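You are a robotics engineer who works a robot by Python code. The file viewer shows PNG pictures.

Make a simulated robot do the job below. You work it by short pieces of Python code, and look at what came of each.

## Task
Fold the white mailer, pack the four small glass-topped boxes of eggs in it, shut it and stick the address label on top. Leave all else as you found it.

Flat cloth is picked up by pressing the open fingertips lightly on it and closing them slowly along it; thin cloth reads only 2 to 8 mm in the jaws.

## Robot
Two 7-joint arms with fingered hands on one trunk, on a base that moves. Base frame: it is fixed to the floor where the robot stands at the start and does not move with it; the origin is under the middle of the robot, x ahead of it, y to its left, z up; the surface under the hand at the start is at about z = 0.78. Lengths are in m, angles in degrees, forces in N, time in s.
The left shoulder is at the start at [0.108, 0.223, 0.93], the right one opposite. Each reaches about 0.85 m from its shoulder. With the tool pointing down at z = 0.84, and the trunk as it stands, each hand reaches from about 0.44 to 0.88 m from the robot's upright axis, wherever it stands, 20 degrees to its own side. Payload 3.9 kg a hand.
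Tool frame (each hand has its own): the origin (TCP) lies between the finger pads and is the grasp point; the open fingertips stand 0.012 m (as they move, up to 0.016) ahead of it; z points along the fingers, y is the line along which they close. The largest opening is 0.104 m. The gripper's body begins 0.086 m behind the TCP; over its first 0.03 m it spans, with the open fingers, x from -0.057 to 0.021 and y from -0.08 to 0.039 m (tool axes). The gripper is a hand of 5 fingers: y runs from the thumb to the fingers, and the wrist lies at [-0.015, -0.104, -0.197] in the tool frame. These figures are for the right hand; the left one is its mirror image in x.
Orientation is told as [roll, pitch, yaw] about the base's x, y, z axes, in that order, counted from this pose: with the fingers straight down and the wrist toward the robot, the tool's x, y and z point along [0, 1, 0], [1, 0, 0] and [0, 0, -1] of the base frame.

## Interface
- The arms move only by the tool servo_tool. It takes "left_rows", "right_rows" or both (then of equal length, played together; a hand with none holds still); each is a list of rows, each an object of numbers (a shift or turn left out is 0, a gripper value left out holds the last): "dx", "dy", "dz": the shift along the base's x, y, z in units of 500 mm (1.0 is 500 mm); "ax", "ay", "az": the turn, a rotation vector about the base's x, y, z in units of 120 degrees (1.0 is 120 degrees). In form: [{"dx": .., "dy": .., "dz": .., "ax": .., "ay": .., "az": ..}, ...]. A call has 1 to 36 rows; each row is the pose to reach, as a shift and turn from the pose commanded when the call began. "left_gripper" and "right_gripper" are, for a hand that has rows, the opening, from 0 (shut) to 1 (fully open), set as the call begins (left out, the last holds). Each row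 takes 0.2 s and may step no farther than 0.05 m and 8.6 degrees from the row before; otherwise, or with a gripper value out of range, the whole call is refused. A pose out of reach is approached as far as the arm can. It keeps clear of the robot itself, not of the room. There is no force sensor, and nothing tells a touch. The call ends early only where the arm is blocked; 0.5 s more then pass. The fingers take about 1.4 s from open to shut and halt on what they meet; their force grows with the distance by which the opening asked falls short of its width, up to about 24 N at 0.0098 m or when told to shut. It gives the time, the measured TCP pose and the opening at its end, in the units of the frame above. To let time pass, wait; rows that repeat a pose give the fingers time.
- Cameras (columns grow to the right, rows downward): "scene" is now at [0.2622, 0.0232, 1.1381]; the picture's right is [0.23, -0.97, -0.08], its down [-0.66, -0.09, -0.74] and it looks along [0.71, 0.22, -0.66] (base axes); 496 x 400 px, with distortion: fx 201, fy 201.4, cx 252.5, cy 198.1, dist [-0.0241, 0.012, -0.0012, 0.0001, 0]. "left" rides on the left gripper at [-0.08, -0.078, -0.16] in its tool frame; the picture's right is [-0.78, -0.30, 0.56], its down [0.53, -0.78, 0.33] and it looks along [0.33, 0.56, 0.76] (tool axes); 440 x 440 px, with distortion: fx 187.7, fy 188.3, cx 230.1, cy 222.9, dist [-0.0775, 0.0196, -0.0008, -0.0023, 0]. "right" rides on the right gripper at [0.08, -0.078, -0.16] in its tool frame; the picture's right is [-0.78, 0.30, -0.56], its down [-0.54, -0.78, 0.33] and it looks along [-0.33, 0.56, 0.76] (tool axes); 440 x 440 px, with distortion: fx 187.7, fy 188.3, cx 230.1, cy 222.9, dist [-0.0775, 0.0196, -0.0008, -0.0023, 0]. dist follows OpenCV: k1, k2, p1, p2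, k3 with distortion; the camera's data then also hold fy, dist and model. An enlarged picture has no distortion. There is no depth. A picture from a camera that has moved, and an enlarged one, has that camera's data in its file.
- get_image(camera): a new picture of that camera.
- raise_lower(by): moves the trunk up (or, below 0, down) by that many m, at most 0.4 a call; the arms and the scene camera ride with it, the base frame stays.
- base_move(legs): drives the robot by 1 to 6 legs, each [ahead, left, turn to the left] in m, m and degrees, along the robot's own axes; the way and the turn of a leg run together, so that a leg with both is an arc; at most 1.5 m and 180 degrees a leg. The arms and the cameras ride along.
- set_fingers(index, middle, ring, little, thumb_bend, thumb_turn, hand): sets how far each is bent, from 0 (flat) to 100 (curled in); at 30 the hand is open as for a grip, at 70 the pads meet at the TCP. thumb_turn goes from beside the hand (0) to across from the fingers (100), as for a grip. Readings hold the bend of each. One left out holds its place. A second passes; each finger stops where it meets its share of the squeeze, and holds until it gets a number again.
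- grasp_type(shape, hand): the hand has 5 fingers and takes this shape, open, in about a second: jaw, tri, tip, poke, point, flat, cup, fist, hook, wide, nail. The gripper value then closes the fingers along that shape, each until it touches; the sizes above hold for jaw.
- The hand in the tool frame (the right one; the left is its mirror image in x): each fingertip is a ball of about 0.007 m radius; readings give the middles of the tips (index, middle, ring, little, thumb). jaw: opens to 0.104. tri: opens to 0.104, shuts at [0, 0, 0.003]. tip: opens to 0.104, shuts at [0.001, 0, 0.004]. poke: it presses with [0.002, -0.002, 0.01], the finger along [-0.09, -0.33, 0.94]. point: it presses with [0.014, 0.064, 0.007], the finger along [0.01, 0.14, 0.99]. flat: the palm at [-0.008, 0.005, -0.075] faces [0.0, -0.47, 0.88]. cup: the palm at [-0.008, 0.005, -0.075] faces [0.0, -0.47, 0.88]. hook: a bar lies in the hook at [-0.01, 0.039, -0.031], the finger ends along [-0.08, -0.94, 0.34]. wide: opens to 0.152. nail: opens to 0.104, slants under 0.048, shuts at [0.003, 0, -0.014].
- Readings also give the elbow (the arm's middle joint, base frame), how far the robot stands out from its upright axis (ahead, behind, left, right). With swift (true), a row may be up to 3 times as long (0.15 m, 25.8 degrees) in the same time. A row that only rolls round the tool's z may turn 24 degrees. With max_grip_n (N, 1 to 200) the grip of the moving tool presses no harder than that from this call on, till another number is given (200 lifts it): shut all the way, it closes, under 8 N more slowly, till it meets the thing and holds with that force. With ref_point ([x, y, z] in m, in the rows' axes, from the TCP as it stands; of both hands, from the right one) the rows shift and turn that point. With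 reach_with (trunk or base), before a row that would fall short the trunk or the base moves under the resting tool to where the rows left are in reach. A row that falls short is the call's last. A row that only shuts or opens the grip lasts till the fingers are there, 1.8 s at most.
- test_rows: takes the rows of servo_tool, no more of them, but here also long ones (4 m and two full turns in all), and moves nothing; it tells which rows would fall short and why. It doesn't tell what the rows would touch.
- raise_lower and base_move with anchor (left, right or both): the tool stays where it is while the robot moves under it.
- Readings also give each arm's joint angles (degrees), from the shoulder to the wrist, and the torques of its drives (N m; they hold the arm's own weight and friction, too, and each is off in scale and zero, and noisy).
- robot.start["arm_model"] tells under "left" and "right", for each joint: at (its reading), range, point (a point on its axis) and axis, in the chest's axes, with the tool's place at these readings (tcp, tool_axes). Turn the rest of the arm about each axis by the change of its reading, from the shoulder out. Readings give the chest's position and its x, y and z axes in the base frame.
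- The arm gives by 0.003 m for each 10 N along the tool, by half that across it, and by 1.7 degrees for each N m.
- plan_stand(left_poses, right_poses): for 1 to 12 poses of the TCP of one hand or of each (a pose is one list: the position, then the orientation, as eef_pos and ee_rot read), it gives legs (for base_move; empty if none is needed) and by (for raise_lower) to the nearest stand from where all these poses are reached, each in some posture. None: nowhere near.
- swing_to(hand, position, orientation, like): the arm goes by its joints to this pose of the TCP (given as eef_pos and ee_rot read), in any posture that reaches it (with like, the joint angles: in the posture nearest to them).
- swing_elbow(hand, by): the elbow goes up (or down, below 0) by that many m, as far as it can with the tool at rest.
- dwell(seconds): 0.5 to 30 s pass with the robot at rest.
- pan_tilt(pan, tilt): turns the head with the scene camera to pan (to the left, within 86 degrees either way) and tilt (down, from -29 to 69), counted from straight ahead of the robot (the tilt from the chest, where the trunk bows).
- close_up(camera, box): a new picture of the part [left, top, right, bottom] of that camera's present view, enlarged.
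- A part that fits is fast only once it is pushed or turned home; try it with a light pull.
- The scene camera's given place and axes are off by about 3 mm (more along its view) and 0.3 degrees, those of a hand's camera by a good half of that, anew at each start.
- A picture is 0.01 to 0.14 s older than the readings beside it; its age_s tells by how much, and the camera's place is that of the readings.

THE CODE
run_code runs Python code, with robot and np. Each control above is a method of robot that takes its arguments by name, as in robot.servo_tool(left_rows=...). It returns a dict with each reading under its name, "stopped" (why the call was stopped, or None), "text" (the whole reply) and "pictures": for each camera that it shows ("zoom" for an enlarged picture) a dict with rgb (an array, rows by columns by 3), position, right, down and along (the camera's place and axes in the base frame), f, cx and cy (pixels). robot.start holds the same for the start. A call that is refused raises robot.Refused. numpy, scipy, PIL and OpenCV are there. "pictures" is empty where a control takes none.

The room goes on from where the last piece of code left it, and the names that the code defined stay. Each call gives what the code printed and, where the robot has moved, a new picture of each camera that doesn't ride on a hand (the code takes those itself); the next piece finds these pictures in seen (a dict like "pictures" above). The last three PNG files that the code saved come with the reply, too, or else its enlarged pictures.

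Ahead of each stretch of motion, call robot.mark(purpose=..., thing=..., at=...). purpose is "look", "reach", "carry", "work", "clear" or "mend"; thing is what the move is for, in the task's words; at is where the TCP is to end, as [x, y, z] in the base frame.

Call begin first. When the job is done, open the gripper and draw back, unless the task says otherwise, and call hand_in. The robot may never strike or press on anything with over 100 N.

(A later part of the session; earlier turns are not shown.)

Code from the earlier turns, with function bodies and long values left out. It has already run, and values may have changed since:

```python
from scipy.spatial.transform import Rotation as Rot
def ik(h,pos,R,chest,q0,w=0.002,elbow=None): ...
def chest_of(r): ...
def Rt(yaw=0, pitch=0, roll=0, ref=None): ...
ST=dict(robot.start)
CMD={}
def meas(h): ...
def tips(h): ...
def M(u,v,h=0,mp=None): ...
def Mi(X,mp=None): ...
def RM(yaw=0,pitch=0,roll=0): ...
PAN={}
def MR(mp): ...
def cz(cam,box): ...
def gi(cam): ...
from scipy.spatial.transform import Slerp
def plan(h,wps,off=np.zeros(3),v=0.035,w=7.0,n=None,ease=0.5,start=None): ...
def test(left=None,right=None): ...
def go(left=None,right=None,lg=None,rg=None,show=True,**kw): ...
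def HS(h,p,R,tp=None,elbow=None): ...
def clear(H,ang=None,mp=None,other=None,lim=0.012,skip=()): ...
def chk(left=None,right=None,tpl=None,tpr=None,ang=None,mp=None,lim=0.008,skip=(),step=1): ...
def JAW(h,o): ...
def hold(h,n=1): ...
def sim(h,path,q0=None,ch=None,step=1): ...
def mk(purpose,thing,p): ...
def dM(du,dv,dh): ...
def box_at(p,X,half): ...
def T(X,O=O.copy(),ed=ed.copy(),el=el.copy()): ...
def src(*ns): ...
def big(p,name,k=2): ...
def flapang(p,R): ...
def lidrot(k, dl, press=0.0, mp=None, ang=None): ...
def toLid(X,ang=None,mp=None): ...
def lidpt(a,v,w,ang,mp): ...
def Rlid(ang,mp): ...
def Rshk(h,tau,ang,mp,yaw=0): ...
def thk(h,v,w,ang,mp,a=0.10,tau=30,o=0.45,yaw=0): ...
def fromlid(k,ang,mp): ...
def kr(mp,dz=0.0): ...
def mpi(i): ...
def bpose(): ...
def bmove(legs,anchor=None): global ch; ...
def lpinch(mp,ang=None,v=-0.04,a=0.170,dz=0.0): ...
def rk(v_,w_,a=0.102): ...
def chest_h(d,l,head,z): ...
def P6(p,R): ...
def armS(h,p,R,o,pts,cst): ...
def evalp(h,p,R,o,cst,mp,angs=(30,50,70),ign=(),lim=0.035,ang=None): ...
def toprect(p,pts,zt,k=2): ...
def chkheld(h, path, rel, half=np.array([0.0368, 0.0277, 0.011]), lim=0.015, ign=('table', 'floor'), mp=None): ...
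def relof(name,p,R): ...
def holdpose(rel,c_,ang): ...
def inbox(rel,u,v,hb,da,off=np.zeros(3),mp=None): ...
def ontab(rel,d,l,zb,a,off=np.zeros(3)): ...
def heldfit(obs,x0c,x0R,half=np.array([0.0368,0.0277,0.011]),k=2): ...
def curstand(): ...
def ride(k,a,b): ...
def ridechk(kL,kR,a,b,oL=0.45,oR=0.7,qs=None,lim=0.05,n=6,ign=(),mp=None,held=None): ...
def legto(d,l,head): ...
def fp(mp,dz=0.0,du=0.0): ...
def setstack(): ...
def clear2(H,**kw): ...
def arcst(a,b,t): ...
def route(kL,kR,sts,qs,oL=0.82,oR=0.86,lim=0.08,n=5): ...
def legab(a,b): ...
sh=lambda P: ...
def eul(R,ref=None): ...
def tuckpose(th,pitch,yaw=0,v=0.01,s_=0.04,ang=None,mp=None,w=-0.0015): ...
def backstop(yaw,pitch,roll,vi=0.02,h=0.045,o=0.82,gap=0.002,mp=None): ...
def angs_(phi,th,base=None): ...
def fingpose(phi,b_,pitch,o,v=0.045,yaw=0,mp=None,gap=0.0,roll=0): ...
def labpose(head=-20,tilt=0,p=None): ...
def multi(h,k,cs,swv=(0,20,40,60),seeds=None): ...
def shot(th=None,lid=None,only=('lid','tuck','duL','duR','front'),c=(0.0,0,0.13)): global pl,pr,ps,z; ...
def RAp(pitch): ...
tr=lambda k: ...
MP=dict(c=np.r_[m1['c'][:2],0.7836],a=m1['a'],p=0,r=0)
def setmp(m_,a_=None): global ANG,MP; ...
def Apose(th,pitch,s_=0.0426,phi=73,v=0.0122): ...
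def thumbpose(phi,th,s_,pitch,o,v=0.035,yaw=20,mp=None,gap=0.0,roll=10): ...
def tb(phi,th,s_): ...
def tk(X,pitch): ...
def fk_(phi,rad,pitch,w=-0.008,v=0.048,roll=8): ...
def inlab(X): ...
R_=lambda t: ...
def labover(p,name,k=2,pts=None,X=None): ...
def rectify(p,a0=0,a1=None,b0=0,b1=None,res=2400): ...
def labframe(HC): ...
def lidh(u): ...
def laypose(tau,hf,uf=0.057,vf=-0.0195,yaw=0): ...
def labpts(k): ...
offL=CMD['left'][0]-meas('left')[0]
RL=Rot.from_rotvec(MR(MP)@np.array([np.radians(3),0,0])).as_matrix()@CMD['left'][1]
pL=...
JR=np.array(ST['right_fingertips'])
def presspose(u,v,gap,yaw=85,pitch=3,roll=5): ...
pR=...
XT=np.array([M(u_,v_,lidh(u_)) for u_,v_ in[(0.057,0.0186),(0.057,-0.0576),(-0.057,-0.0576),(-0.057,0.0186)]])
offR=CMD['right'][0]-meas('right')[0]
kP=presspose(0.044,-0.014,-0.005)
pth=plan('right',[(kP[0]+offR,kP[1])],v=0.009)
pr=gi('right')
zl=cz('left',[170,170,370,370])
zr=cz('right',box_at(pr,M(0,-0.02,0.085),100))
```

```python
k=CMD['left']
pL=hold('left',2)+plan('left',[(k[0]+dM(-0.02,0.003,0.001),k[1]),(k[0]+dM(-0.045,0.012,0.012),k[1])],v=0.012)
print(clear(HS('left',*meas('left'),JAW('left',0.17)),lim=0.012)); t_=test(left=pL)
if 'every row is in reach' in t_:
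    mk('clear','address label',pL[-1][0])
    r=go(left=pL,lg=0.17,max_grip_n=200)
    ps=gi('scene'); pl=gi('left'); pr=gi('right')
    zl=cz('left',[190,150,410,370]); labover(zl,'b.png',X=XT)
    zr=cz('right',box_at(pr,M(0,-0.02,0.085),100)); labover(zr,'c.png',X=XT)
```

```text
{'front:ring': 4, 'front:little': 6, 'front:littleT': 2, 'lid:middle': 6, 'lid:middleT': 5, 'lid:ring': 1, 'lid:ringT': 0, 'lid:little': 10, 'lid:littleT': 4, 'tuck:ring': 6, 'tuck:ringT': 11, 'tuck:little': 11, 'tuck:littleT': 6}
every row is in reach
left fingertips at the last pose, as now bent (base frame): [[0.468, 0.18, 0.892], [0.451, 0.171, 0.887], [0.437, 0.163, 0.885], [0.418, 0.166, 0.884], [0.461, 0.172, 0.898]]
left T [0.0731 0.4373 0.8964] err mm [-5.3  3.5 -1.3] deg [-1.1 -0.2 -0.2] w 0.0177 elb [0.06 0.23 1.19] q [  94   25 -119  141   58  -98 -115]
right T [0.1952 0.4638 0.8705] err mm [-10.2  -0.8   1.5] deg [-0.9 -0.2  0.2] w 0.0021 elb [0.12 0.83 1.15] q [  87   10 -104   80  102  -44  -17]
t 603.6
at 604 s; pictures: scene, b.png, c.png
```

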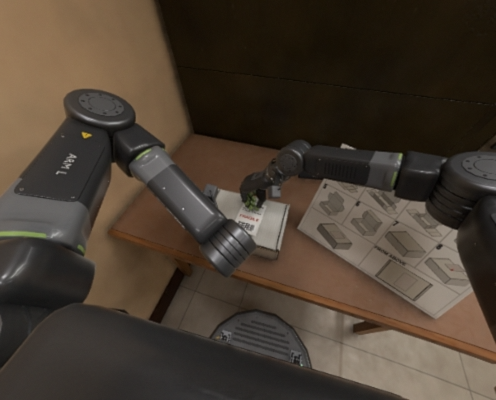

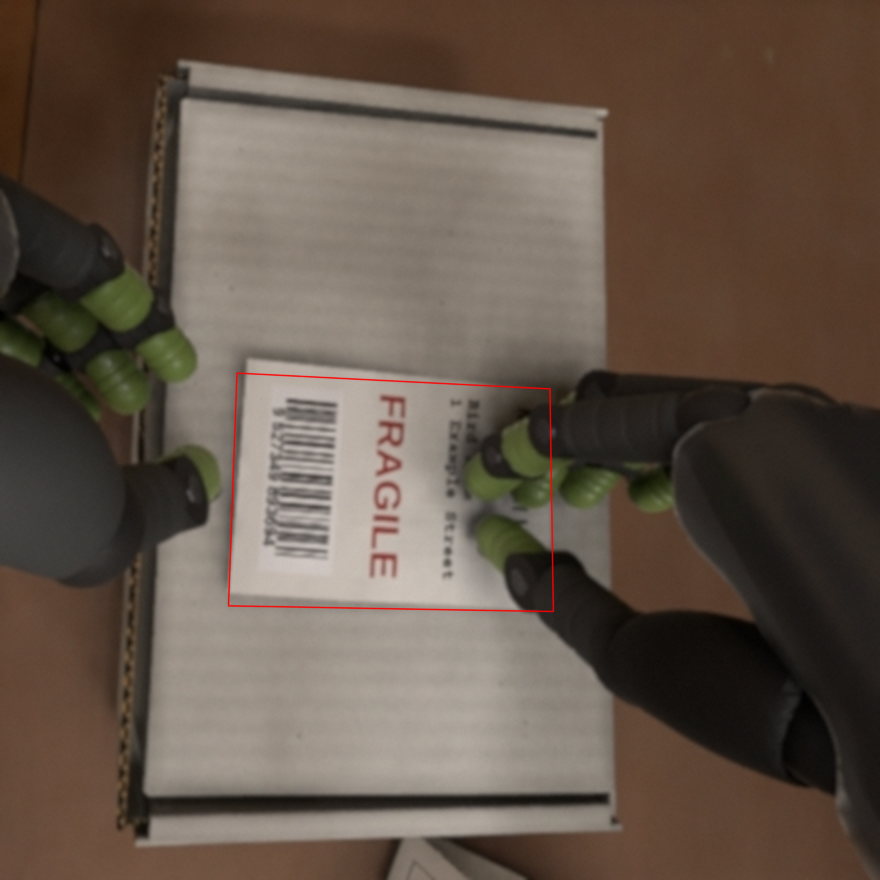

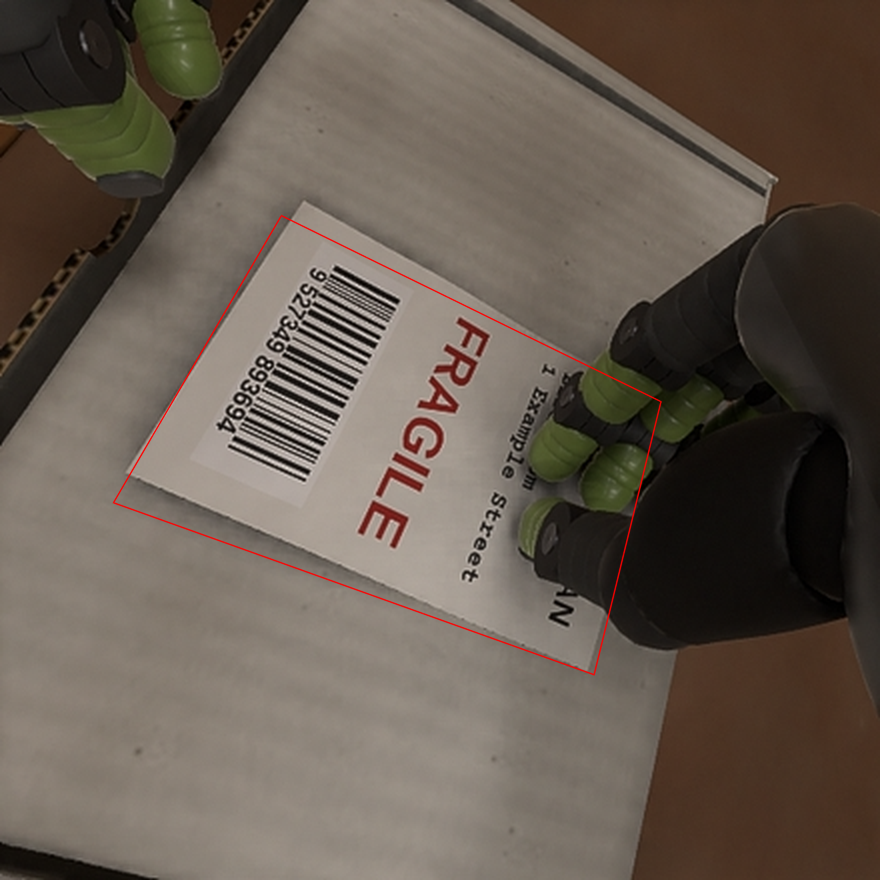

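```python
offL=CMD['left'][0]-meas('left')[0]; offR=np.array([0.0115,-0.0005,0.004])
oH=0.6; RH=RM(0,-3.5,-8); JH=JAW('left',oH)@RH.T
def holdpose_(gap): 
    X=M(0.035,0.102,lidh(0.035)+0.007+gap); return X-JH[1],RH
kHo=holdpose_(0); print(Mi(kHo[0]+JH).round(4))
k=meas('left'); sl=Slerp([0,1],Rot.from_matrix([k[1],RH])); print('turn',np.degrees(np.linalg.norm(Rot.from_matrix(RH@k[1].T).as_rotvec())))
wL=[(M(-0.075,0.045,0.135),sl(0.25).as_matrix()),(M(-0.03,0.09,0.135),sl(0.75).as_matrix()),(holdpose_(0.02)[0],RH),(holdpose_(-0.005)[0],RH)]
pL=plan('left',[(p_+offL,R_) for p_,R_ in wL],v=0.022,w=7.5); print(len(pL)); sim('left',pL,step=3)
JR=np.array(ST['right_fingertips'])*0+np.array([[0.0057,0.0091,0.0041],[-0.0109,0.0093,0.0028],[-0.0269,0.0102,0.0004],[-0.0431,0.0107,-0.0122],[0.0001,-0.0104,0.0027]])
kk=lambda u,v,g:(presspose(u,v,g)[0]+offR,presspose(u,v,g)[1])
pR0=plan('right',[kk(0.04,-0.015,0.014),kk(0.0,-0.018,0.02),kk(-0.02,-0.0195,0.014),kk(-0.024,-0.0195,-0.005)],v=0.016); print(len(pR0))
pR=hold('right',len(pL)-len(pR0))+pR0
chk(left=[(p_-offL,R_) for p_,R_ in pL],right=[(p_-offR,R_) for p_,R_ in pR],tpl=JAW('left',oH),lim=0.025,skip=tuple(n_ for n_ in PAN if n_!='lid'))
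t_=test(left=pL,right=pR)
HLs=HS('left',*kHo,JAW('left',oH))
for u_ in(-0.04,0,0.04): print(u_,clear(HS('right',*presspose(u_,0.017,0),JR),lim=0.04,other=HLs,skip=tuple(PAN)))
```

```text
[[ 0.0349  0.0852  0.0845]
 [ 0.035   0.102   0.0821]
 [ 0.0359  0.1184  0.0839]
 [ 0.034   0.1355  0.0978]
 [-0.0424  0.0912  0.0799]]
turn 119.71450881649316
19
0 [  96.   26. -120.  140.   58.  -98. -120.] [0.06 0.22 1.2 ] 
3 [ 108.   30. -132.  144.   51.  -89. -140.] [0.04 0.2  1.25] ERR 0.006 0.6
6 [ 120.   30. -147.  144.   41.  -76. -157.] [0.02 0.2  1.31] ERR 0.010 0.8
9 [ 118.   29. -147.  144.   33.  -79. -172.] [0.02 0.2  1.3 ] ERR 0.028 4.8
12 [ 120.   12. -147.  144.   37.  -82. -172.] [0.05 0.29 1.32] ERR 0.083 13.4
15 [ 131.  -12. -147.  144.   45.  -72. -172.] [0.03 0.43 1.37] ERR 0.143 17.3
18 [ 137.  -23. -147.  144.   45.  -63. -172.] [-0.    0.49  1.38] ERR 0.173 17.1
min elbow l 0.176
8
0 {'L': {'lid:indexT': 19, 'lid:middleT': 19}, 'R': {'lid:index': 1, 'lid:indexT': -6, 'lid:middle': -1, 'lid:middleT': -7, 'lid:ring': 0, 'lid:ringT': -6, 'lid:little': 12, 'lid:littleT': 4, 'lid:thumb': 6, 'lid:thumbT': -5}}
1 {'L': {'lid:indexT': 25, 'lid:middleT': 20}, 'R': {'lid:index': 1, 'lid:indexT': -6, 'lid:middle': -1, 'lid:middleT': -7, 'lid:ring': 0, 'lid:ringT': -6, 'lid:little': 12, 'lid:littleT': 4, 'lid:thumb': 6, 'lid:thumbT': -5}}
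2 {'L': {'lid:middleT': 24}, 'R': {'lid:index': 1, 'lid:indexT': -6, 'lid:middle': -1, 'lid:middleT': -7, 'lid:ring': 0, 'lid:ringT': -6, 'lid:little': 12, 'lid:littleT': 4, 'lid:thumb': 6, 'lid:thumbT': -5}}
3 {'R': {'lid:index': 1, 'lid:indexT': -6, 'lid:middle': -1, 'lid:middleT': -7, 'lid:ring': 0, 'lid:ringT': -6, 'lid:little': 12, 'lid:littleT': 4, 'lid:thumb': 6, 'lid:thumbT': -5}}
4 {'R': {'lid:index': 1, 'lid:indexT': -6, 'lid:middle': -1, 'lid:middleT': -7, 'lid:ring': 0, 'lid:ringT': -6, 'lid:little': 12, 'lid:littleT': 4, 'lid:thumb': 6, 'lid:thumbT': -5}}
5 {'R': {'lid:index': 1, 'lid:indexT': -6, 'lid:middle': -1, 'lid:middleT': -7, 'lid:ring': 0, 'lid:ringT': -6, 'lid:little': 12, 'lid:littleT': 4, 'lid:thumb': 6, 'lid:thumbT': -5}}
6 {'R': {'lid:index': 1, 'lid:indexT': -6, 'lid:middle': -1, 'lid:middleT': -7, 'lid:ring': 0, 'lid:ringT': -6, 'lid:little': 12, 'lid:littleT': 4, 'lid:thumb': 6, 'lid:thumbT': -5}}
7 {'R': {'lid:index': 1, 'lid:indexT': -6, 'lid:middle': -1, 'lid:middleT': -7, 'lid:ring': 0, 'lid:ringT': -6, 'lid:little': 12, 'lid:littleT': 4, 'lid:thumb': 6, 'lid:thumbT': -5}}
8 {'R': {'lid:index': 1, 'lid:indexT': -6, 'lid:middle': -1, 'lid:middleT': -7, 'lid:ring': 0, 'lid:ringT': -6, 'lid:little': 12, 'lid:littleT': 4, 'lid:thumb': 6, 'lid:thumbT': -5}}
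9 {'R': {'lid:index': 1, 'lid:indexT': -6, 'lid:middle': -1, 'lid:middleT': -7, 'lid:ring': 0, 'lid:ringT': -6, 'lid:little': 12, 'lid:littleT': 4, 'lid:thumb': 6, 'lid:thumbT': -5}}
10 {'R': {'lid:index': 1, 'lid:indexT': -6, 'lid:middle': -1, 'lid:middleT': -7, 'lid:ring': 0, 'lid:ringT': -6, 'lid:little': 12, 'lid:littleT': 4, 'lid:thumb': 6, 'lid:thumbT': -5}}
11 {'R': {'lid:index': 8, 'lid:indexT': 1, 'lid:middle': 6, 'lid:middleT': -1, 'lid:ring': 7, 'lid:ringT': 1, 'lid:little': 19, 'lid:littleT': 11, 'lid:thumb': 13, 'lid:thumbT': 2}}
12 {'R': {'lid:index': 21, 'lid:indexT': 14, 'lid:middle': 18, 'lid:middleT': 12, 'lid:ring': 19, 'lid:ringT': 13, 'lid:littleT': 24, 'lid:thumbT': 14}}
13 {'R': {'lid:index': 23, 'lid:indexT': 16, 'lid:middle': 20, 'lid:middleT': 14, 'lid:ring': 22, 'lid:ringT': 15, 'lid:thumbT': 16}}
14 {'R': {'lid:indexT': 18, 'lid:middle': 22, 'lid:middleT': 16, 'lid:ring': 24, 'lid:ringT': 18, 'lid:thumbT': 19}}
15 {'R': {'lid:indexT': 18, 'lid:middle': 22, 'lid:middleT': 16, 'lid:ring': 24, 'lid:ringT': 18, 'lid:thumbT': 19}}
16 {'L': {'lid:indexT': 23, 'lid:middleT': 21, 'lid:ringT': 22, 'lid:thumbT': 20}, 'R': {'lid:index': 21, 'lid:indexT': 14, 'lid:middle': 18, 'lid:middleT': 12, 'lid:ring': 20, 'lid:ringT': 14, 'lid:littleT': 24, 'lid:thumbT': 15}}
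17 {'L': {'lid:index': 16, 'lid:indexT': 6, 'lid:middle': 14, 'lid:middleT': 4, 'lid:ring': 16, 'lid:ringT': 6, 'lid:thumb': 14, 'lid:thumbT': 3}, 'R': {'lid:index': 9, 'lid:indexT': 1, 'lid:middle': 6, 'lid:middleT': -1, 'lid:ring': 7, 'lid:ringT': 1, 'lid:little': 19, 'lid:littleT': 12, 'lid:thumb': 13, 'lid:thumbT': 2}}
18 {'L': {'lid:index': 6, 'lid:indexT': -4, 'lid:middle': 4, 'lid:middleT': -6, 'lid:ring': 6, 'lid:ringT': -3, 'lid:littleT': 19, 'lid:thumb': 4, 'lid:thumbT': -7}, 'R': {'lid:index': 2, 'lid:indexT': -6, 'lid:middle': -1, 'lid:middleT': -7, 'lid:ring': 0, 'lid:ringT': -6, 'lid:little': 12, 'lid:littleT': 5, 'lid:thumb': 6, 'lid:thumbT': -5, 'red:middleT': 23}}
end q {'left': array([ 136.,  -23., -147.,  144.,   46.,  -64., -172.]), 'right': array([  89.,   13., -109.,   96.,   91.,  -37.,    0.])}
left hand would fall short: row 3, 4, 5, 6, 7, 8, 9, 10, 11, 12, 13, 14, 15, 16, 17, 18, 19 (row 3: joint 4 at its end (1 is at the shoulder); short by 0.011 m and 7.0 degrees; another posture of the arm reaches the last pose; with reach_with the robot looks for a place from which the rows are in reach)
left fingertips at the last pose, as now bent (base frame): [[0.577, 0.223, 0.862], [0.582, 0.239, 0.86], [0.587, 0.254, 0.861], [0.592, 0.27, 0.871], [0.547, 0.237, 0.861]]
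right fingertips at the last pose, as now bent (base frame): [[0.498, 0.135, 0.857], [0.514, 0.128, 0.856], [0.531, 0.125, 0.858], [0.546, 0.121, 0.869], [0.497, 0.115, 0.859]]
-0.04 {'red:indexT': 35, 'red:middle': 35, 'red:middleT': 29, 'red:ring': 36, 'red:ringT': 30, 'red:thumbT': 34, 'hand:palm': 31, 'hand:index': 35, 'hand:middle': 32}
0 {'red:index': 38, 'red:indexT': 30, 'red:middle': 36, 'red:middleT': 30, 'red:ring': 37, 'red:ringT': 31, 'red:thumbT': 31, 'hand:palm': 34, 'hand:middle': 37, 'hand:ring': 34}
0.04 {'red:index': 39, 'red:indexT': 32, 'red:middleT': 36, 'red:thumbT': 33, 'hand:palm': 34, 'hand:index': 34, 'hand:middle': 27, 'hand:ring': 36}
at 604 s; pictures: scene
```

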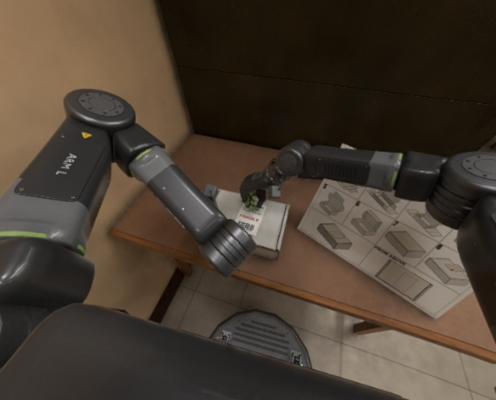

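```python
print(eul(CMD['left'][1]))
oH=0.05; JL=JAW('left',oH)
def holdpose_(gap,yaw,pitch,roll,u=-0.005,v=0.103):
    R=RM(yaw,pitch,roll); J=JL@R.T; i=np.argmin(J[:,2]); X=M(u,v,lidh(u)+0.007+gap); return X-J[i],R
for a_ in[(-90,-10,-3),(-90,-20,-3),(-105,-15,0),(-115,-15,5)]:
    kHo=holdpose_(0,*a_); print(a_,Mi(kHo[0]+JL@kHo[1].T).round(3).tolist())
    pL=plan('left',[(M(-0.05,0.06,0.13),kHo[1]),kHo],v=0.025); q=np.array(ST['left_joint angles'])
    for k in pL: q,e,er,pts=ik('left',*k,chest_of(ST),q)
    HLs=HS('left',*kHo,JL,pts[3]); print('  q',q.round(0),T(pts[3]).round(2),round(e,4),[min([v_ for k_,v_ in clear(HS('right',*presspose(u_,0.017,0),JR),lim=0.1,other=HLs,skip=tuple(PAN)).items() if k_.startswith('hand')]) for u_ in(-0.04,0,0.04)])
```

```text
[108.7  29.  -34.5]
(-90, -10, -3) [[-0.011, 0.083, 0.084], [0.006, 0.083, 0.083], [0.022, 0.082, 0.086], [0.038, 0.085, 0.097], [-0.005, 0.103, 0.081]]
  q [ 74.  61. -91.  93. 129. -59. -79.] [-0.09  0.08  1.13] 0.0 [14, 2, 9]
(-90, -20, -3) [[-0.011, 0.084, 0.087], [0.006, 0.083, 0.086], [0.022, 0.084, 0.09], [0.038, 0.089, 0.1], [-0.005, 0.103, 0.081]]
  q [ 71.  62. -90.  88. 142. -61. -92.] [-0.09  0.08  1.12] 0.0 [21, 9, 17]
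(-105, -15, 0) [[-0.016, 0.085, 0.085], [0.001, 0.081, 0.085], [0.016, 0.077, 0.089], [0.032, 0.077, 0.101], [-0.005, 0.103, 0.081]]
  q [ 74.  57. -92.  85. 137. -70. -97.] [-0.07  0.1   1.13] 0.0 [12, 4, 11]
(-115, -15, 5) [[-0.019, 0.087, 0.085], [-0.003, 0.081, 0.086], [0.011, 0.074, 0.092], [0.026, 0.073, 0.104], [-0.005, 0.103, 0.081]]
  q [  75.   56.  -92.   84.  137.  -74. -106.] [-0.06  0.1   1.13] 0.0 [11, 2, 13]
at 604 s; pictures: none, as the robot has not moved
```

```python
for a_ in[(-105,-25,0),(-115,-25,5),(-120,-28,8),(-115,-30,0),(-125,-30,0)]:
    kHo=holdpose_(0,*a_,u=-0.005,v=0.108); print(a_,Mi(kHo[0]+JL@kHo[1].T).round(3).tolist())
    k=meas('left'); sl=Slerp([0,1],Rot.from_matrix([k[1],kHo[1]]))
    pL=plan('left',[(M(-0.06,0.06,0.135),sl(0.35).as_matrix()),(M(-0.02,0.10,0.125),sl(0.85).as_matrix()),kHo],v=0.025,w=8,start=k); q=np.array(ST['left_joint angles']); E=[]; em=0
    for k in pL: q,e,er,pts=ik('left',*k,chest_of(ST),q); E.append(T(pts[3])[1]); em=max(em,e)
    HLs=HS('left',*kHo,JL,pts[3]); print('  n',len(pL),'q',q.round(0),T(pts[3]).round(2),'min l %.3f'%min(E),round(em,4),[min([v_ for k_,v_ in clear(HS('right',*presspose(u_,0.014,0),JR),lim=0.1,other=HLs,skip=tuple(PAN)).items() if k_.startswith('hand')]) for u_ in(-0.04,-0.02,0,0.04)])
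```

```text
(-105, -25, 0) [[-0.016, 0.091, 0.089], [0.001, 0.087, 0.089], [0.016, 0.084, 0.093], [0.033, 0.086, 0.103], [-0.005, 0.108, 0.081]]
  n 20 q [  74.   56.  -96.   77.  150.  -75. -107.] [-0.06  0.1   1.12] min l 0.100 0.0 [26, 21, 19, 24]
(-115, -25, 5) [[-0.018, 0.093, 0.088], [-0.003, 0.087, 0.089], [0.012, 0.081, 0.095], [0.027, 0.082, 0.107], [-0.005, 0.108, 0.081]]
  n 19 q [  75.   54.  -96.   75.  149.  -80. -115.] [-0.05  0.11  1.12] min l 0.106 0.0 [26, 21, 17, 26]
(-120, -28, 8) [[-0.019, 0.095, 0.089], [-0.004, 0.087, 0.091], [0.01, 0.081, 0.097], [0.025, 0.081, 0.109], [-0.005, 0.108, 0.081]]
  n 19 q [  74.   52.  -96.   71.  151.  -85. -121.] [-0.05  0.11  1.12] min l 0.110 0.0 [29, 24, 20, 29]
(-115, -30, 0) [[-0.018, 0.094, 0.09], [-0.003, 0.087, 0.09], [0.012, 0.081, 0.094], [0.029, 0.081, 0.104], [-0.005, 0.108, 0.081]]
  n 20 q [  74.   49.  -97.   66.  152.  -89. -115.] [-0.03  0.12  1.11] min l 0.121 0.0 [29, 24, 19, 26]
(-125, -30, 0) [[-0.02, 0.097, 0.09], [-0.006, 0.087, 0.09], [0.007, 0.079, 0.094], [0.024, 0.076, 0.104], [-0.005, 0.108, 0.081]]
  n 19 q [  75.   43.  -98.   60.  150.  -98. -119.] [-0.01  0.15  1.11] min l 0.138 0.0 [27, 21, 17, 23]
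at 604 s; pictures: none, as the robot has not moved
```

```python
a_=(-115,-30,0); hp_=lambda g: holdpose_(g,*a_,u=-0.005,v=0.106); kHo=hp_(0)
k=CMD['left']; sl=Slerp([0,1],Rot.from_matrix([k[1],kHo[1]]))
wL=[(M(-0.07,0.065,0.13),sl(0.3).as_matrix()),(M(-0.025,0.10,0.122),sl(0.8).as_matrix()),hp_(0.012),hp_(-0.006)]
pL=plan('left',[(p_+offL,R_) for p_,R_ in wL],v=0.022,w=8.2); print(len(pL))
pR=hold('right',len(pL)-len(pR0))+pR0
chk(left=[(p_-offL,R_) for p_,R_ in pL],right=[(p_-offR,R_) for p_,R_ in pR],tpl=JAW('left',0.1),lim=0.04,skip=tuple(PAN),step=2)
for i,kx in enumerate(pL):
    c_=clear(HS('left',kx[0]-offL,kx[1],JAW('left',0.1)),lim=0.012)
    if c_: print(i,sorted(c_.items(),key=lambda kv:kv[1])[:3])
t_=test(left=pL,right=pR)
```

```text
20
0 {'R': {'red:index': 34, 'red:indexT': 27, 'red:middle': 38, 'red:middleT': 32, 'red:thumb': 40, 'red:thumbT': 29}}
2 {'R': {'red:index': 34, 'red:indexT': 27, 'red:middle': 38, 'red:middleT': 32, 'red:thumb': 40, 'red:thumbT': 29}}
4 {'R': {'red:index': 34, 'red:indexT': 27, 'red:middle': 38, 'red:middleT': 32, 'red:thumb': 40, 'red:thumbT': 29}}
6 {'R': {'red:index': 34, 'red:indexT': 27, 'red:middle': 38, 'red:middleT': 32, 'red:thumb': 40, 'red:thumbT': 29}}
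8 {'R': {'red:index': 34, 'red:indexT': 27, 'red:middle': 38, 'red:middleT': 32, 'red:thumb': 40, 'red:thumbT': 29}}
10 {'R': {'red:index': 34, 'red:indexT': 27, 'red:middle': 38, 'red:middleT': 32, 'red:thumb': 40, 'red:thumbT': 29}}
12 {'R': {'red:indexT': 34, 'red:middleT': 37, 'red:thumbT': 35}}
18 {'R': {'red:index': 39, 'red:indexT': 32, 'red:middle': 37, 'red:middleT': 30, 'red:ring': 39, 'red:ringT': 32, 'red:thumbT': 33}}
end q {'left': array([  74.,   49.,  -97.,   67.,  152.,  -88., -114.]), 'right': array([  90.,   13., -108.,   96.,   91.,  -38.,    0.])}
18 [('lid:thumbT', 1), ('stL:thumb', 3), ('inL:thumbT', 4)]
19 [('lid:thumbT', -8), ('stL:thumb', -8), ('inL:thumb', -5)]
every row is in reach
left fingertips at the last pose, as now bent (base frame): [[0.546, 0.233, 0.871], [0.559, 0.222, 0.871], [0.572, 0.213, 0.875], [0.586, 0.206, 0.886], [0.569, 0.252, 0.856]]
right fingertips at the last pose, as now bent (base frame): [[0.498, 0.135, 0.857], [0.514, 0.128, 0.856], [0.531, 0.125, 0.858], [0.546, 0.121, 0.869], [0.497, 0.115, 0.859]]
at 604 s; pictures: scene
```

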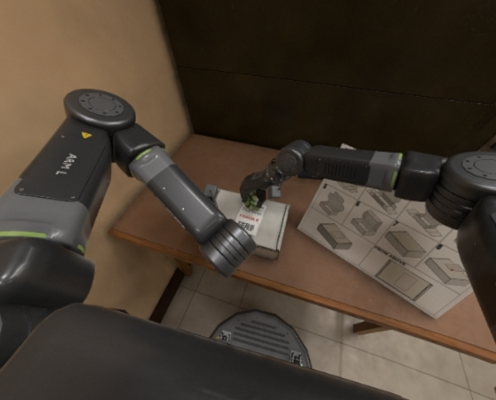

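```python
mk('work','address label',pR[-1][0])
r=go(left=pL,right=pR,lg=0.05); print(Mi(tips('left')).round(4),Mi(tips('right')).round(4))
ps=gi('scene'); pl=gi('left'); pr=gi('right')
zl=cz('left',box_at(pl,M(0,-0.02,0.085),70)); labover(zl,'b.png',X=XT)
zr=cz('right',box_at(pr,M(0,-0.02,0.085),100)); labover(zr,'c.png',X=XT)
z=cz('scene',box_at(ps,M(0,0,0.08),50)); labover(z,'a.png',X=XT)
```

```text
left T [0.1517 0.3427 0.8697] err mm [-3.8  3.3  2. ] deg [ 0.6 -0.4  0.4] w 0.0059 elb [-0.04  0.12  1.1 ] q [  70   50  -91   68  148  -88 -112]
right T [0.128  0.4679 0.8673] err mm [-9.1  2.3  0.2] deg [-0.7 -0.3  0.3] w 0.0032 elb [0.12 0.85 1.18] q [  91   12 -111   96   91  -36    1]
t 608.1 
[[-0.0164  0.0936  0.0874]
 [-0.0012  0.0853  0.0878]
 [ 0.0144  0.0802  0.0909]
 [ 0.0289  0.0782  0.102 ]
 [-0.0048  0.1041  0.0817]] [[-0.0392 -0.018   0.0797]
 [-0.0222 -0.0191  0.0795]
 [-0.0053 -0.0195  0.0813]
 [ 0.0112 -0.0177  0.0918]
 [-0.0347 -0.0358  0.0817]]
at 608 s; pictures: scene, b.png, c.png, a.png
```

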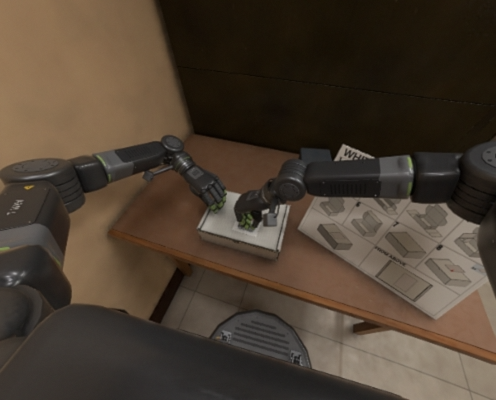

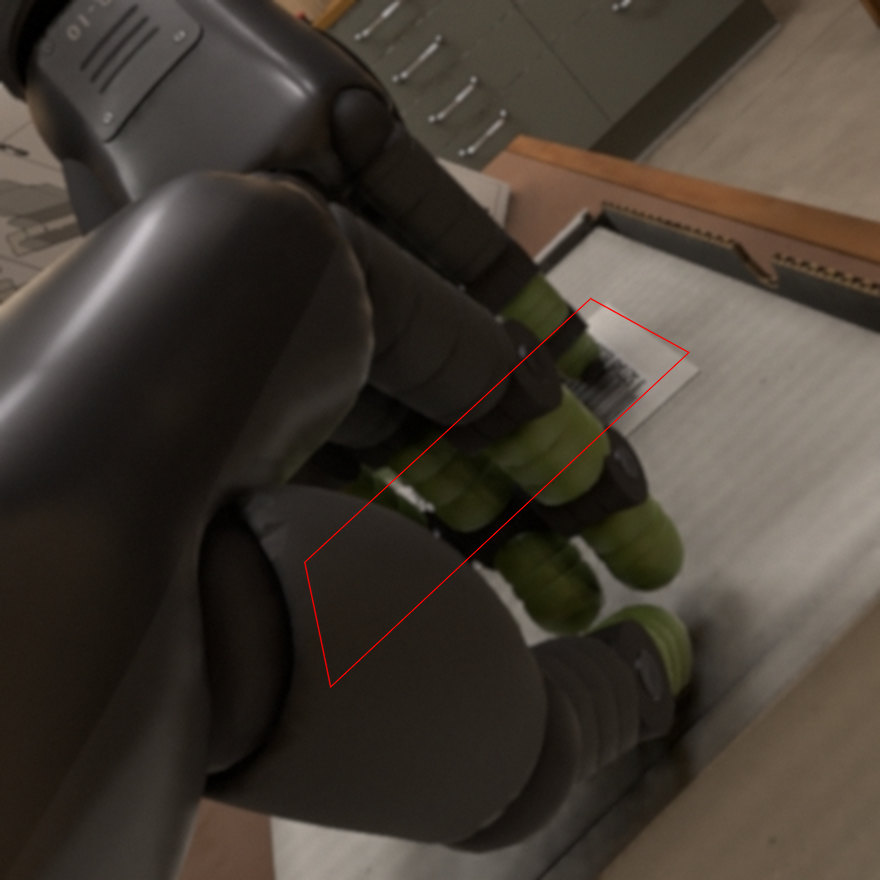

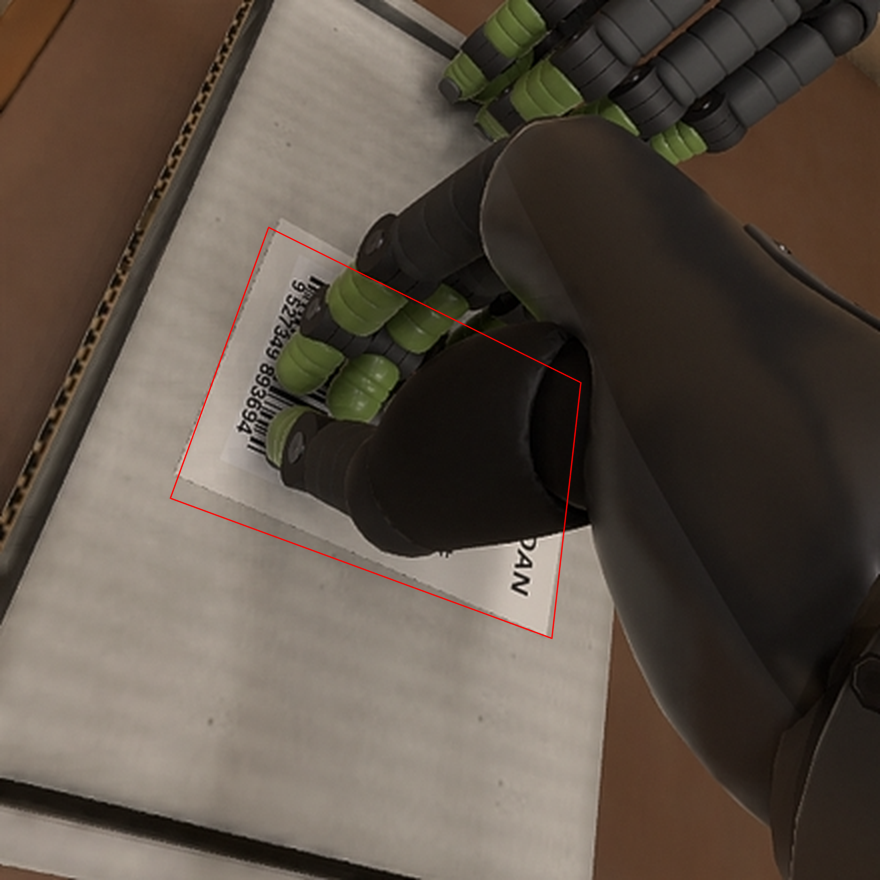

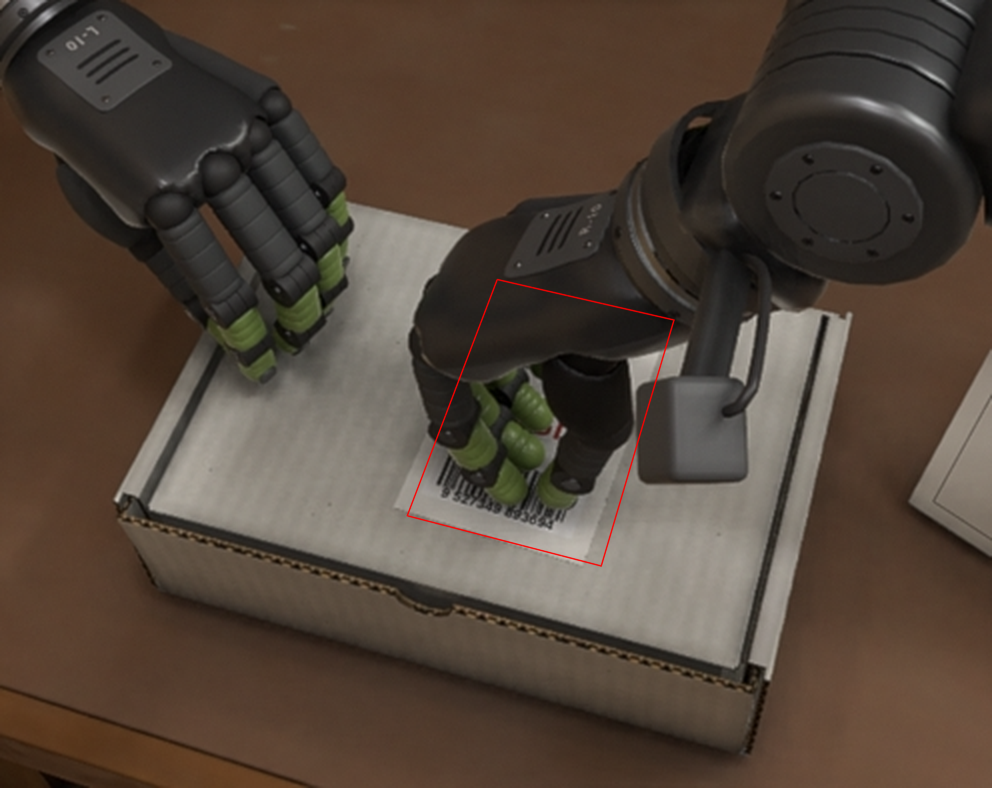

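```python
pth=plan('right',[kk(-0.036,-0.005,-0.006),kk(-0.037,0.018,-0.006)],v=0.013)
mk('work','address label',pth[-1][0])
r=go(right=pth); print(Mi(tips('right')).round(4),ST['right_bend'])
ps=gi('scene'); pr=gi('right')
zr=cz('right',box_at(pr,M(0,-0.02,0.085),110)); labover(zr,'c.png',X=XT)
z=cz('scene',box_at(ps,M(0,0,0.08),50)); labover(z,'a.png',X=XT)
```

```text
left T [0.1504 0.3452 0.8721] err mm [-5.7  1.3  4.4] deg [ 0.6 -0.4  0.3] w 0.0065 elb [-0.04  0.12  1.1 ] q [  71   50  -91   68  148  -88 -112]
right T [0.1131 0.4337 0.8657] err mm [-10.9  -0.3  -0. ] deg [-1.  -0.2  0. ] w 0.0028 elb [0.13 0.81 1.17] q [  91    6 -110   93   89  -37    6]
t 609.7 
[[-0.0532  0.0177  0.0778]
 [-0.037   0.0123  0.0775]
 [-0.0197  0.0146  0.0809]
 [-0.0028  0.0166  0.0901]
 [-0.0488 -0.0013  0.0801]] [70.0, 71.0, 70.0, 69.0, 69.0, 100.0]
at 610 s; pictures: scene, c.png, a.png
```

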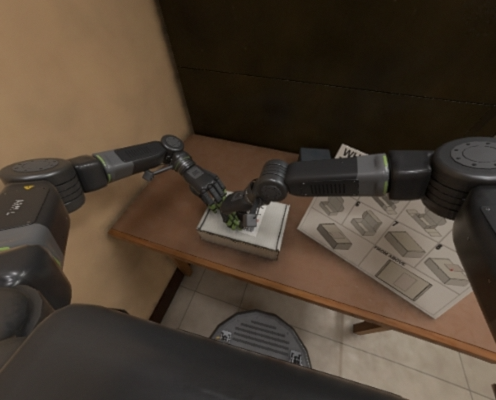

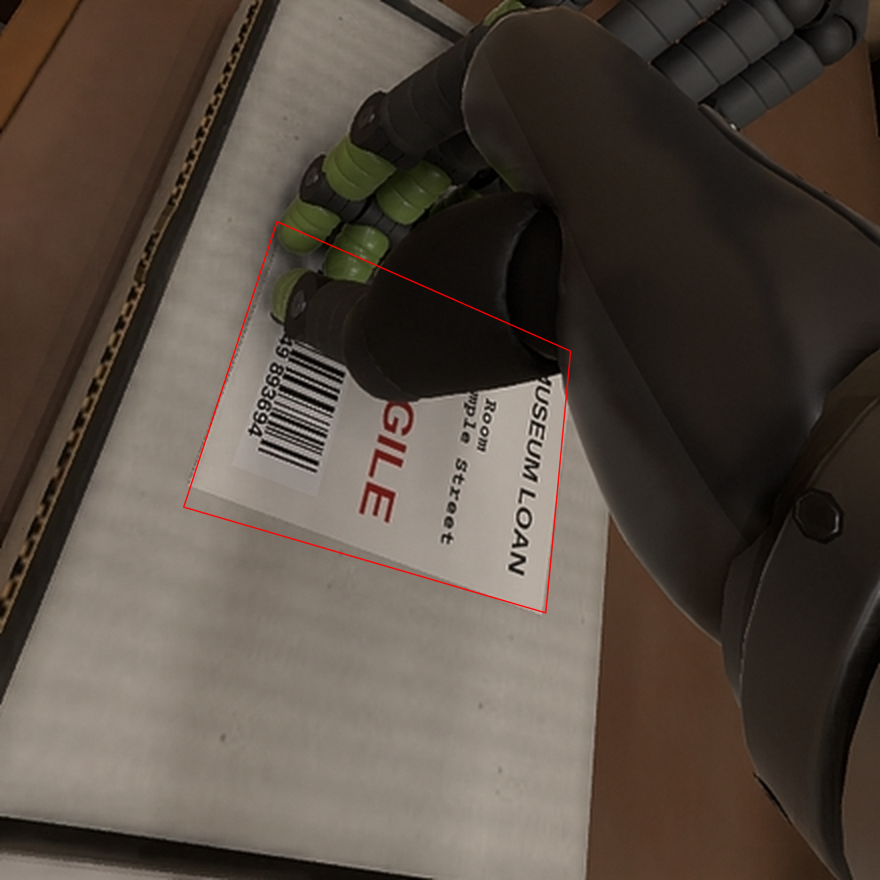

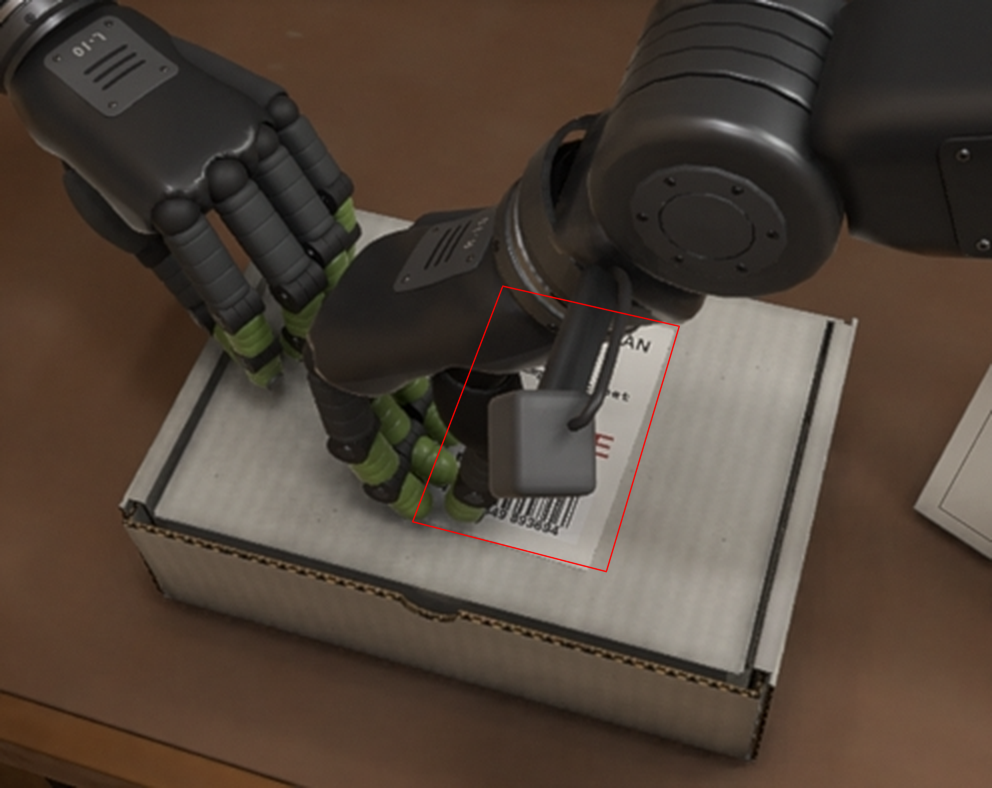

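```python
g=-0.0065
wps=[kk(-0.037,-0.049,g),kk(0.002,-0.051,g),kk(0.002,0.016,g),kk(0.039,0.015,g),kk(0.039,-0.053,g)]
pth=[]; st=CMD['right']
for w_ in wps:
    n_=int(np.ceil(np.linalg.norm(w_[0]-st[0])/0.015))+1; pth+=plan('right',[w_],n=n_,start=st,ease=0.6); st=w_
print(len(pth))
HLs=HS('left',*meas('left'),None,np.array(ST['left_elbow']))
print(min(min([v_ for k_,v_ in clear(HS('right',p_-offR+[0,0,0.005],R_,JR),lim=0.2,other=HLs,skip=tuple(PAN)).items() if k_.startswith('hand')]) for p_,R_ in pth))
t_=test(right=pth)
if 'every row is in reach' in t_:
    mk('work','address label',pth[-1][0])
    r=go(right=pth); print(Mi(tips('right')).round(4),ST['right_bend'])
    ps=gi('scene'); pr=gi('right')
    zr=cz('right',box_at(pr,M(0,-0.02,0.085),110)); big(zr,'c.png',2)
    z=cz('scene',box_at(ps,M(0,0,0.08),50)); big(z,'a.png',2)
```

```text
26
13
every row is in reach
right fingertips at the last pose, as now bent (base frame): [[0.55, 0.085, 0.857], [0.565, 0.077, 0.857], [0.581, 0.074, 0.859], [0.598, 0.072, 0.869], [0.549, 0.066, 0.859]]
left T [0.1508 0.3429 0.8721] err mm [-4.7  3.4  4.4] deg [ 0.7 -0.6  0.4] w 0.0079 elb [-0.04  0.12  1.1 ] q [  71   50  -91   68  148  -88 -112]
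right T [0.1911 0.4994 0.8677] err mm [-9.6  2.9  0.1] deg [-0.5 -0.6  0.4] w 0.0029 elb [0.12 0.87 1.16] q [  88   16 -106   87  102  -41  -18]
t 615.4 
[[ 0.0232 -0.0485  0.08  ]
 [ 0.0401 -0.0528  0.0805]
 [ 0.0583 -0.0512  0.0813]
 [ 0.0735 -0.0507  0.0924]
 [ 0.0277 -0.0688  0.082 ]] [68.0, 71.0, 68.0, 69.0, 68.0, 100.0]
at 615 s; pictures: scene, c.png, a.png
```

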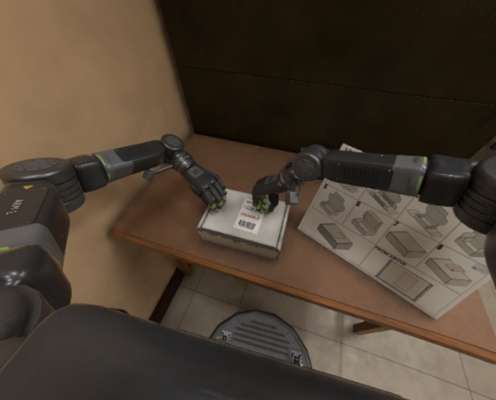

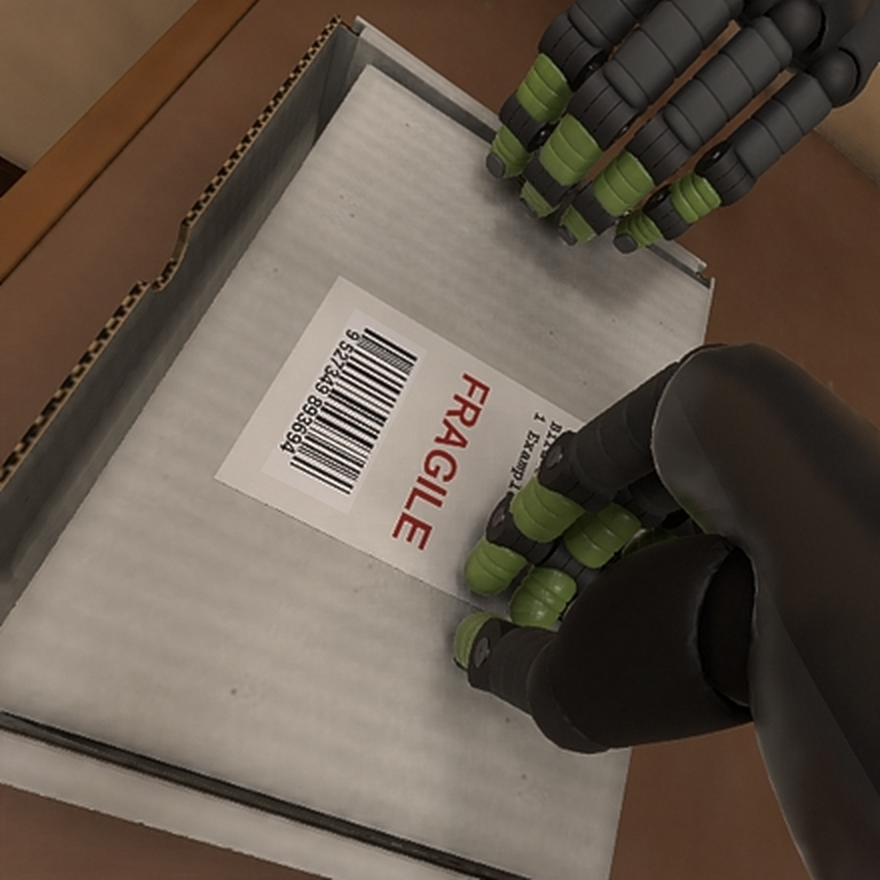

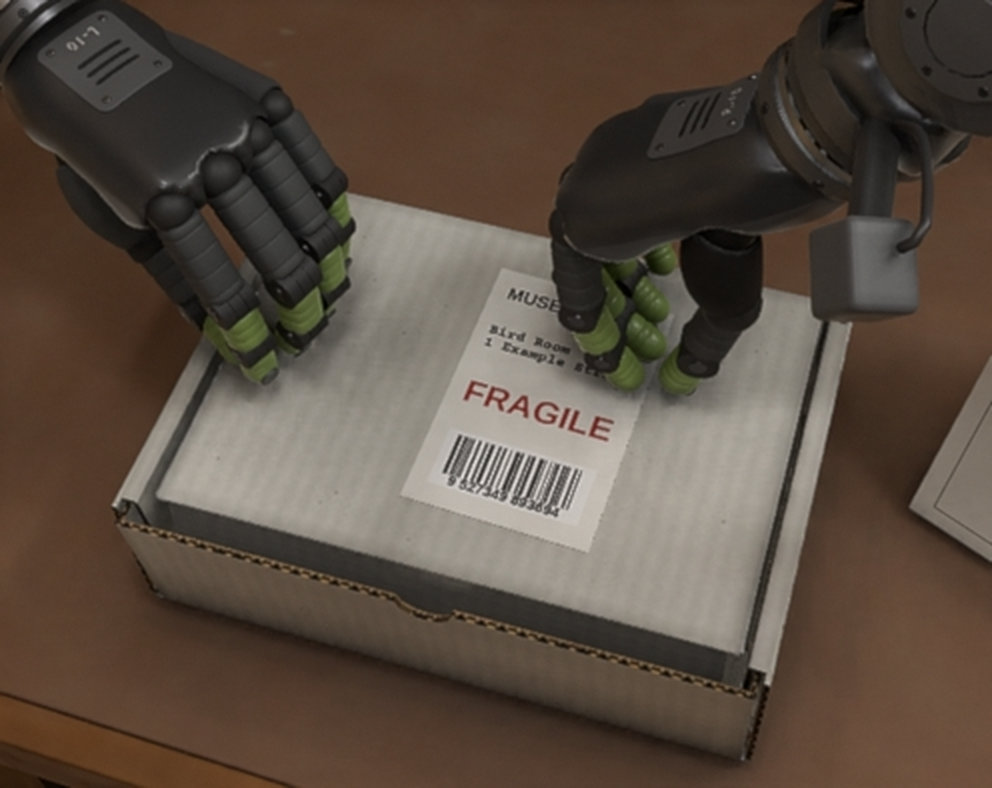

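```python
pth=plan('right',[kk(0.023,-0.051,-0.0065)],n=3)
mk('mend','lid of the mailer',pth[-1][0])
r=go(right=pth); print(Mi(tips('right')).round(4))
ps=gi('scene'); pr=gi('right')
zr=cz('right',box_at(pr,M(0,-0.02,0.085),110)); big(zr,'c.png',2)
z=cz('scene',box_at(ps,M(0,0,0.08),50)); big(z,'a.png',2)
```

```text
left T [0.1515 0.3437 0.8727] err mm [-4.2  2.4  5. ] deg [ 0.7 -0.5  0.5] w 0.0048 elb [-0.04  0.12  1.1 ] q [  71   50  -91   68  148  -88 -112]
right T [0.1782 0.5007 0.8672] err mm [-7.4 -0.8  0.1] deg [-0.9 -0.3  0. ] w 0.0028 elb [0.12 0.87 1.16] q [  89   17 -107   90  100  -40  -14]
t 616.6 
[[ 0.0106 -0.0531  0.0811]
 [ 0.0272 -0.0539  0.0799]
 [ 0.0433 -0.053   0.0808]
 [ 0.0606 -0.0519  0.0917]
 [ 0.0147 -0.0698  0.0816]]
at 617 s; pictures: scene, c.png, a.png
```

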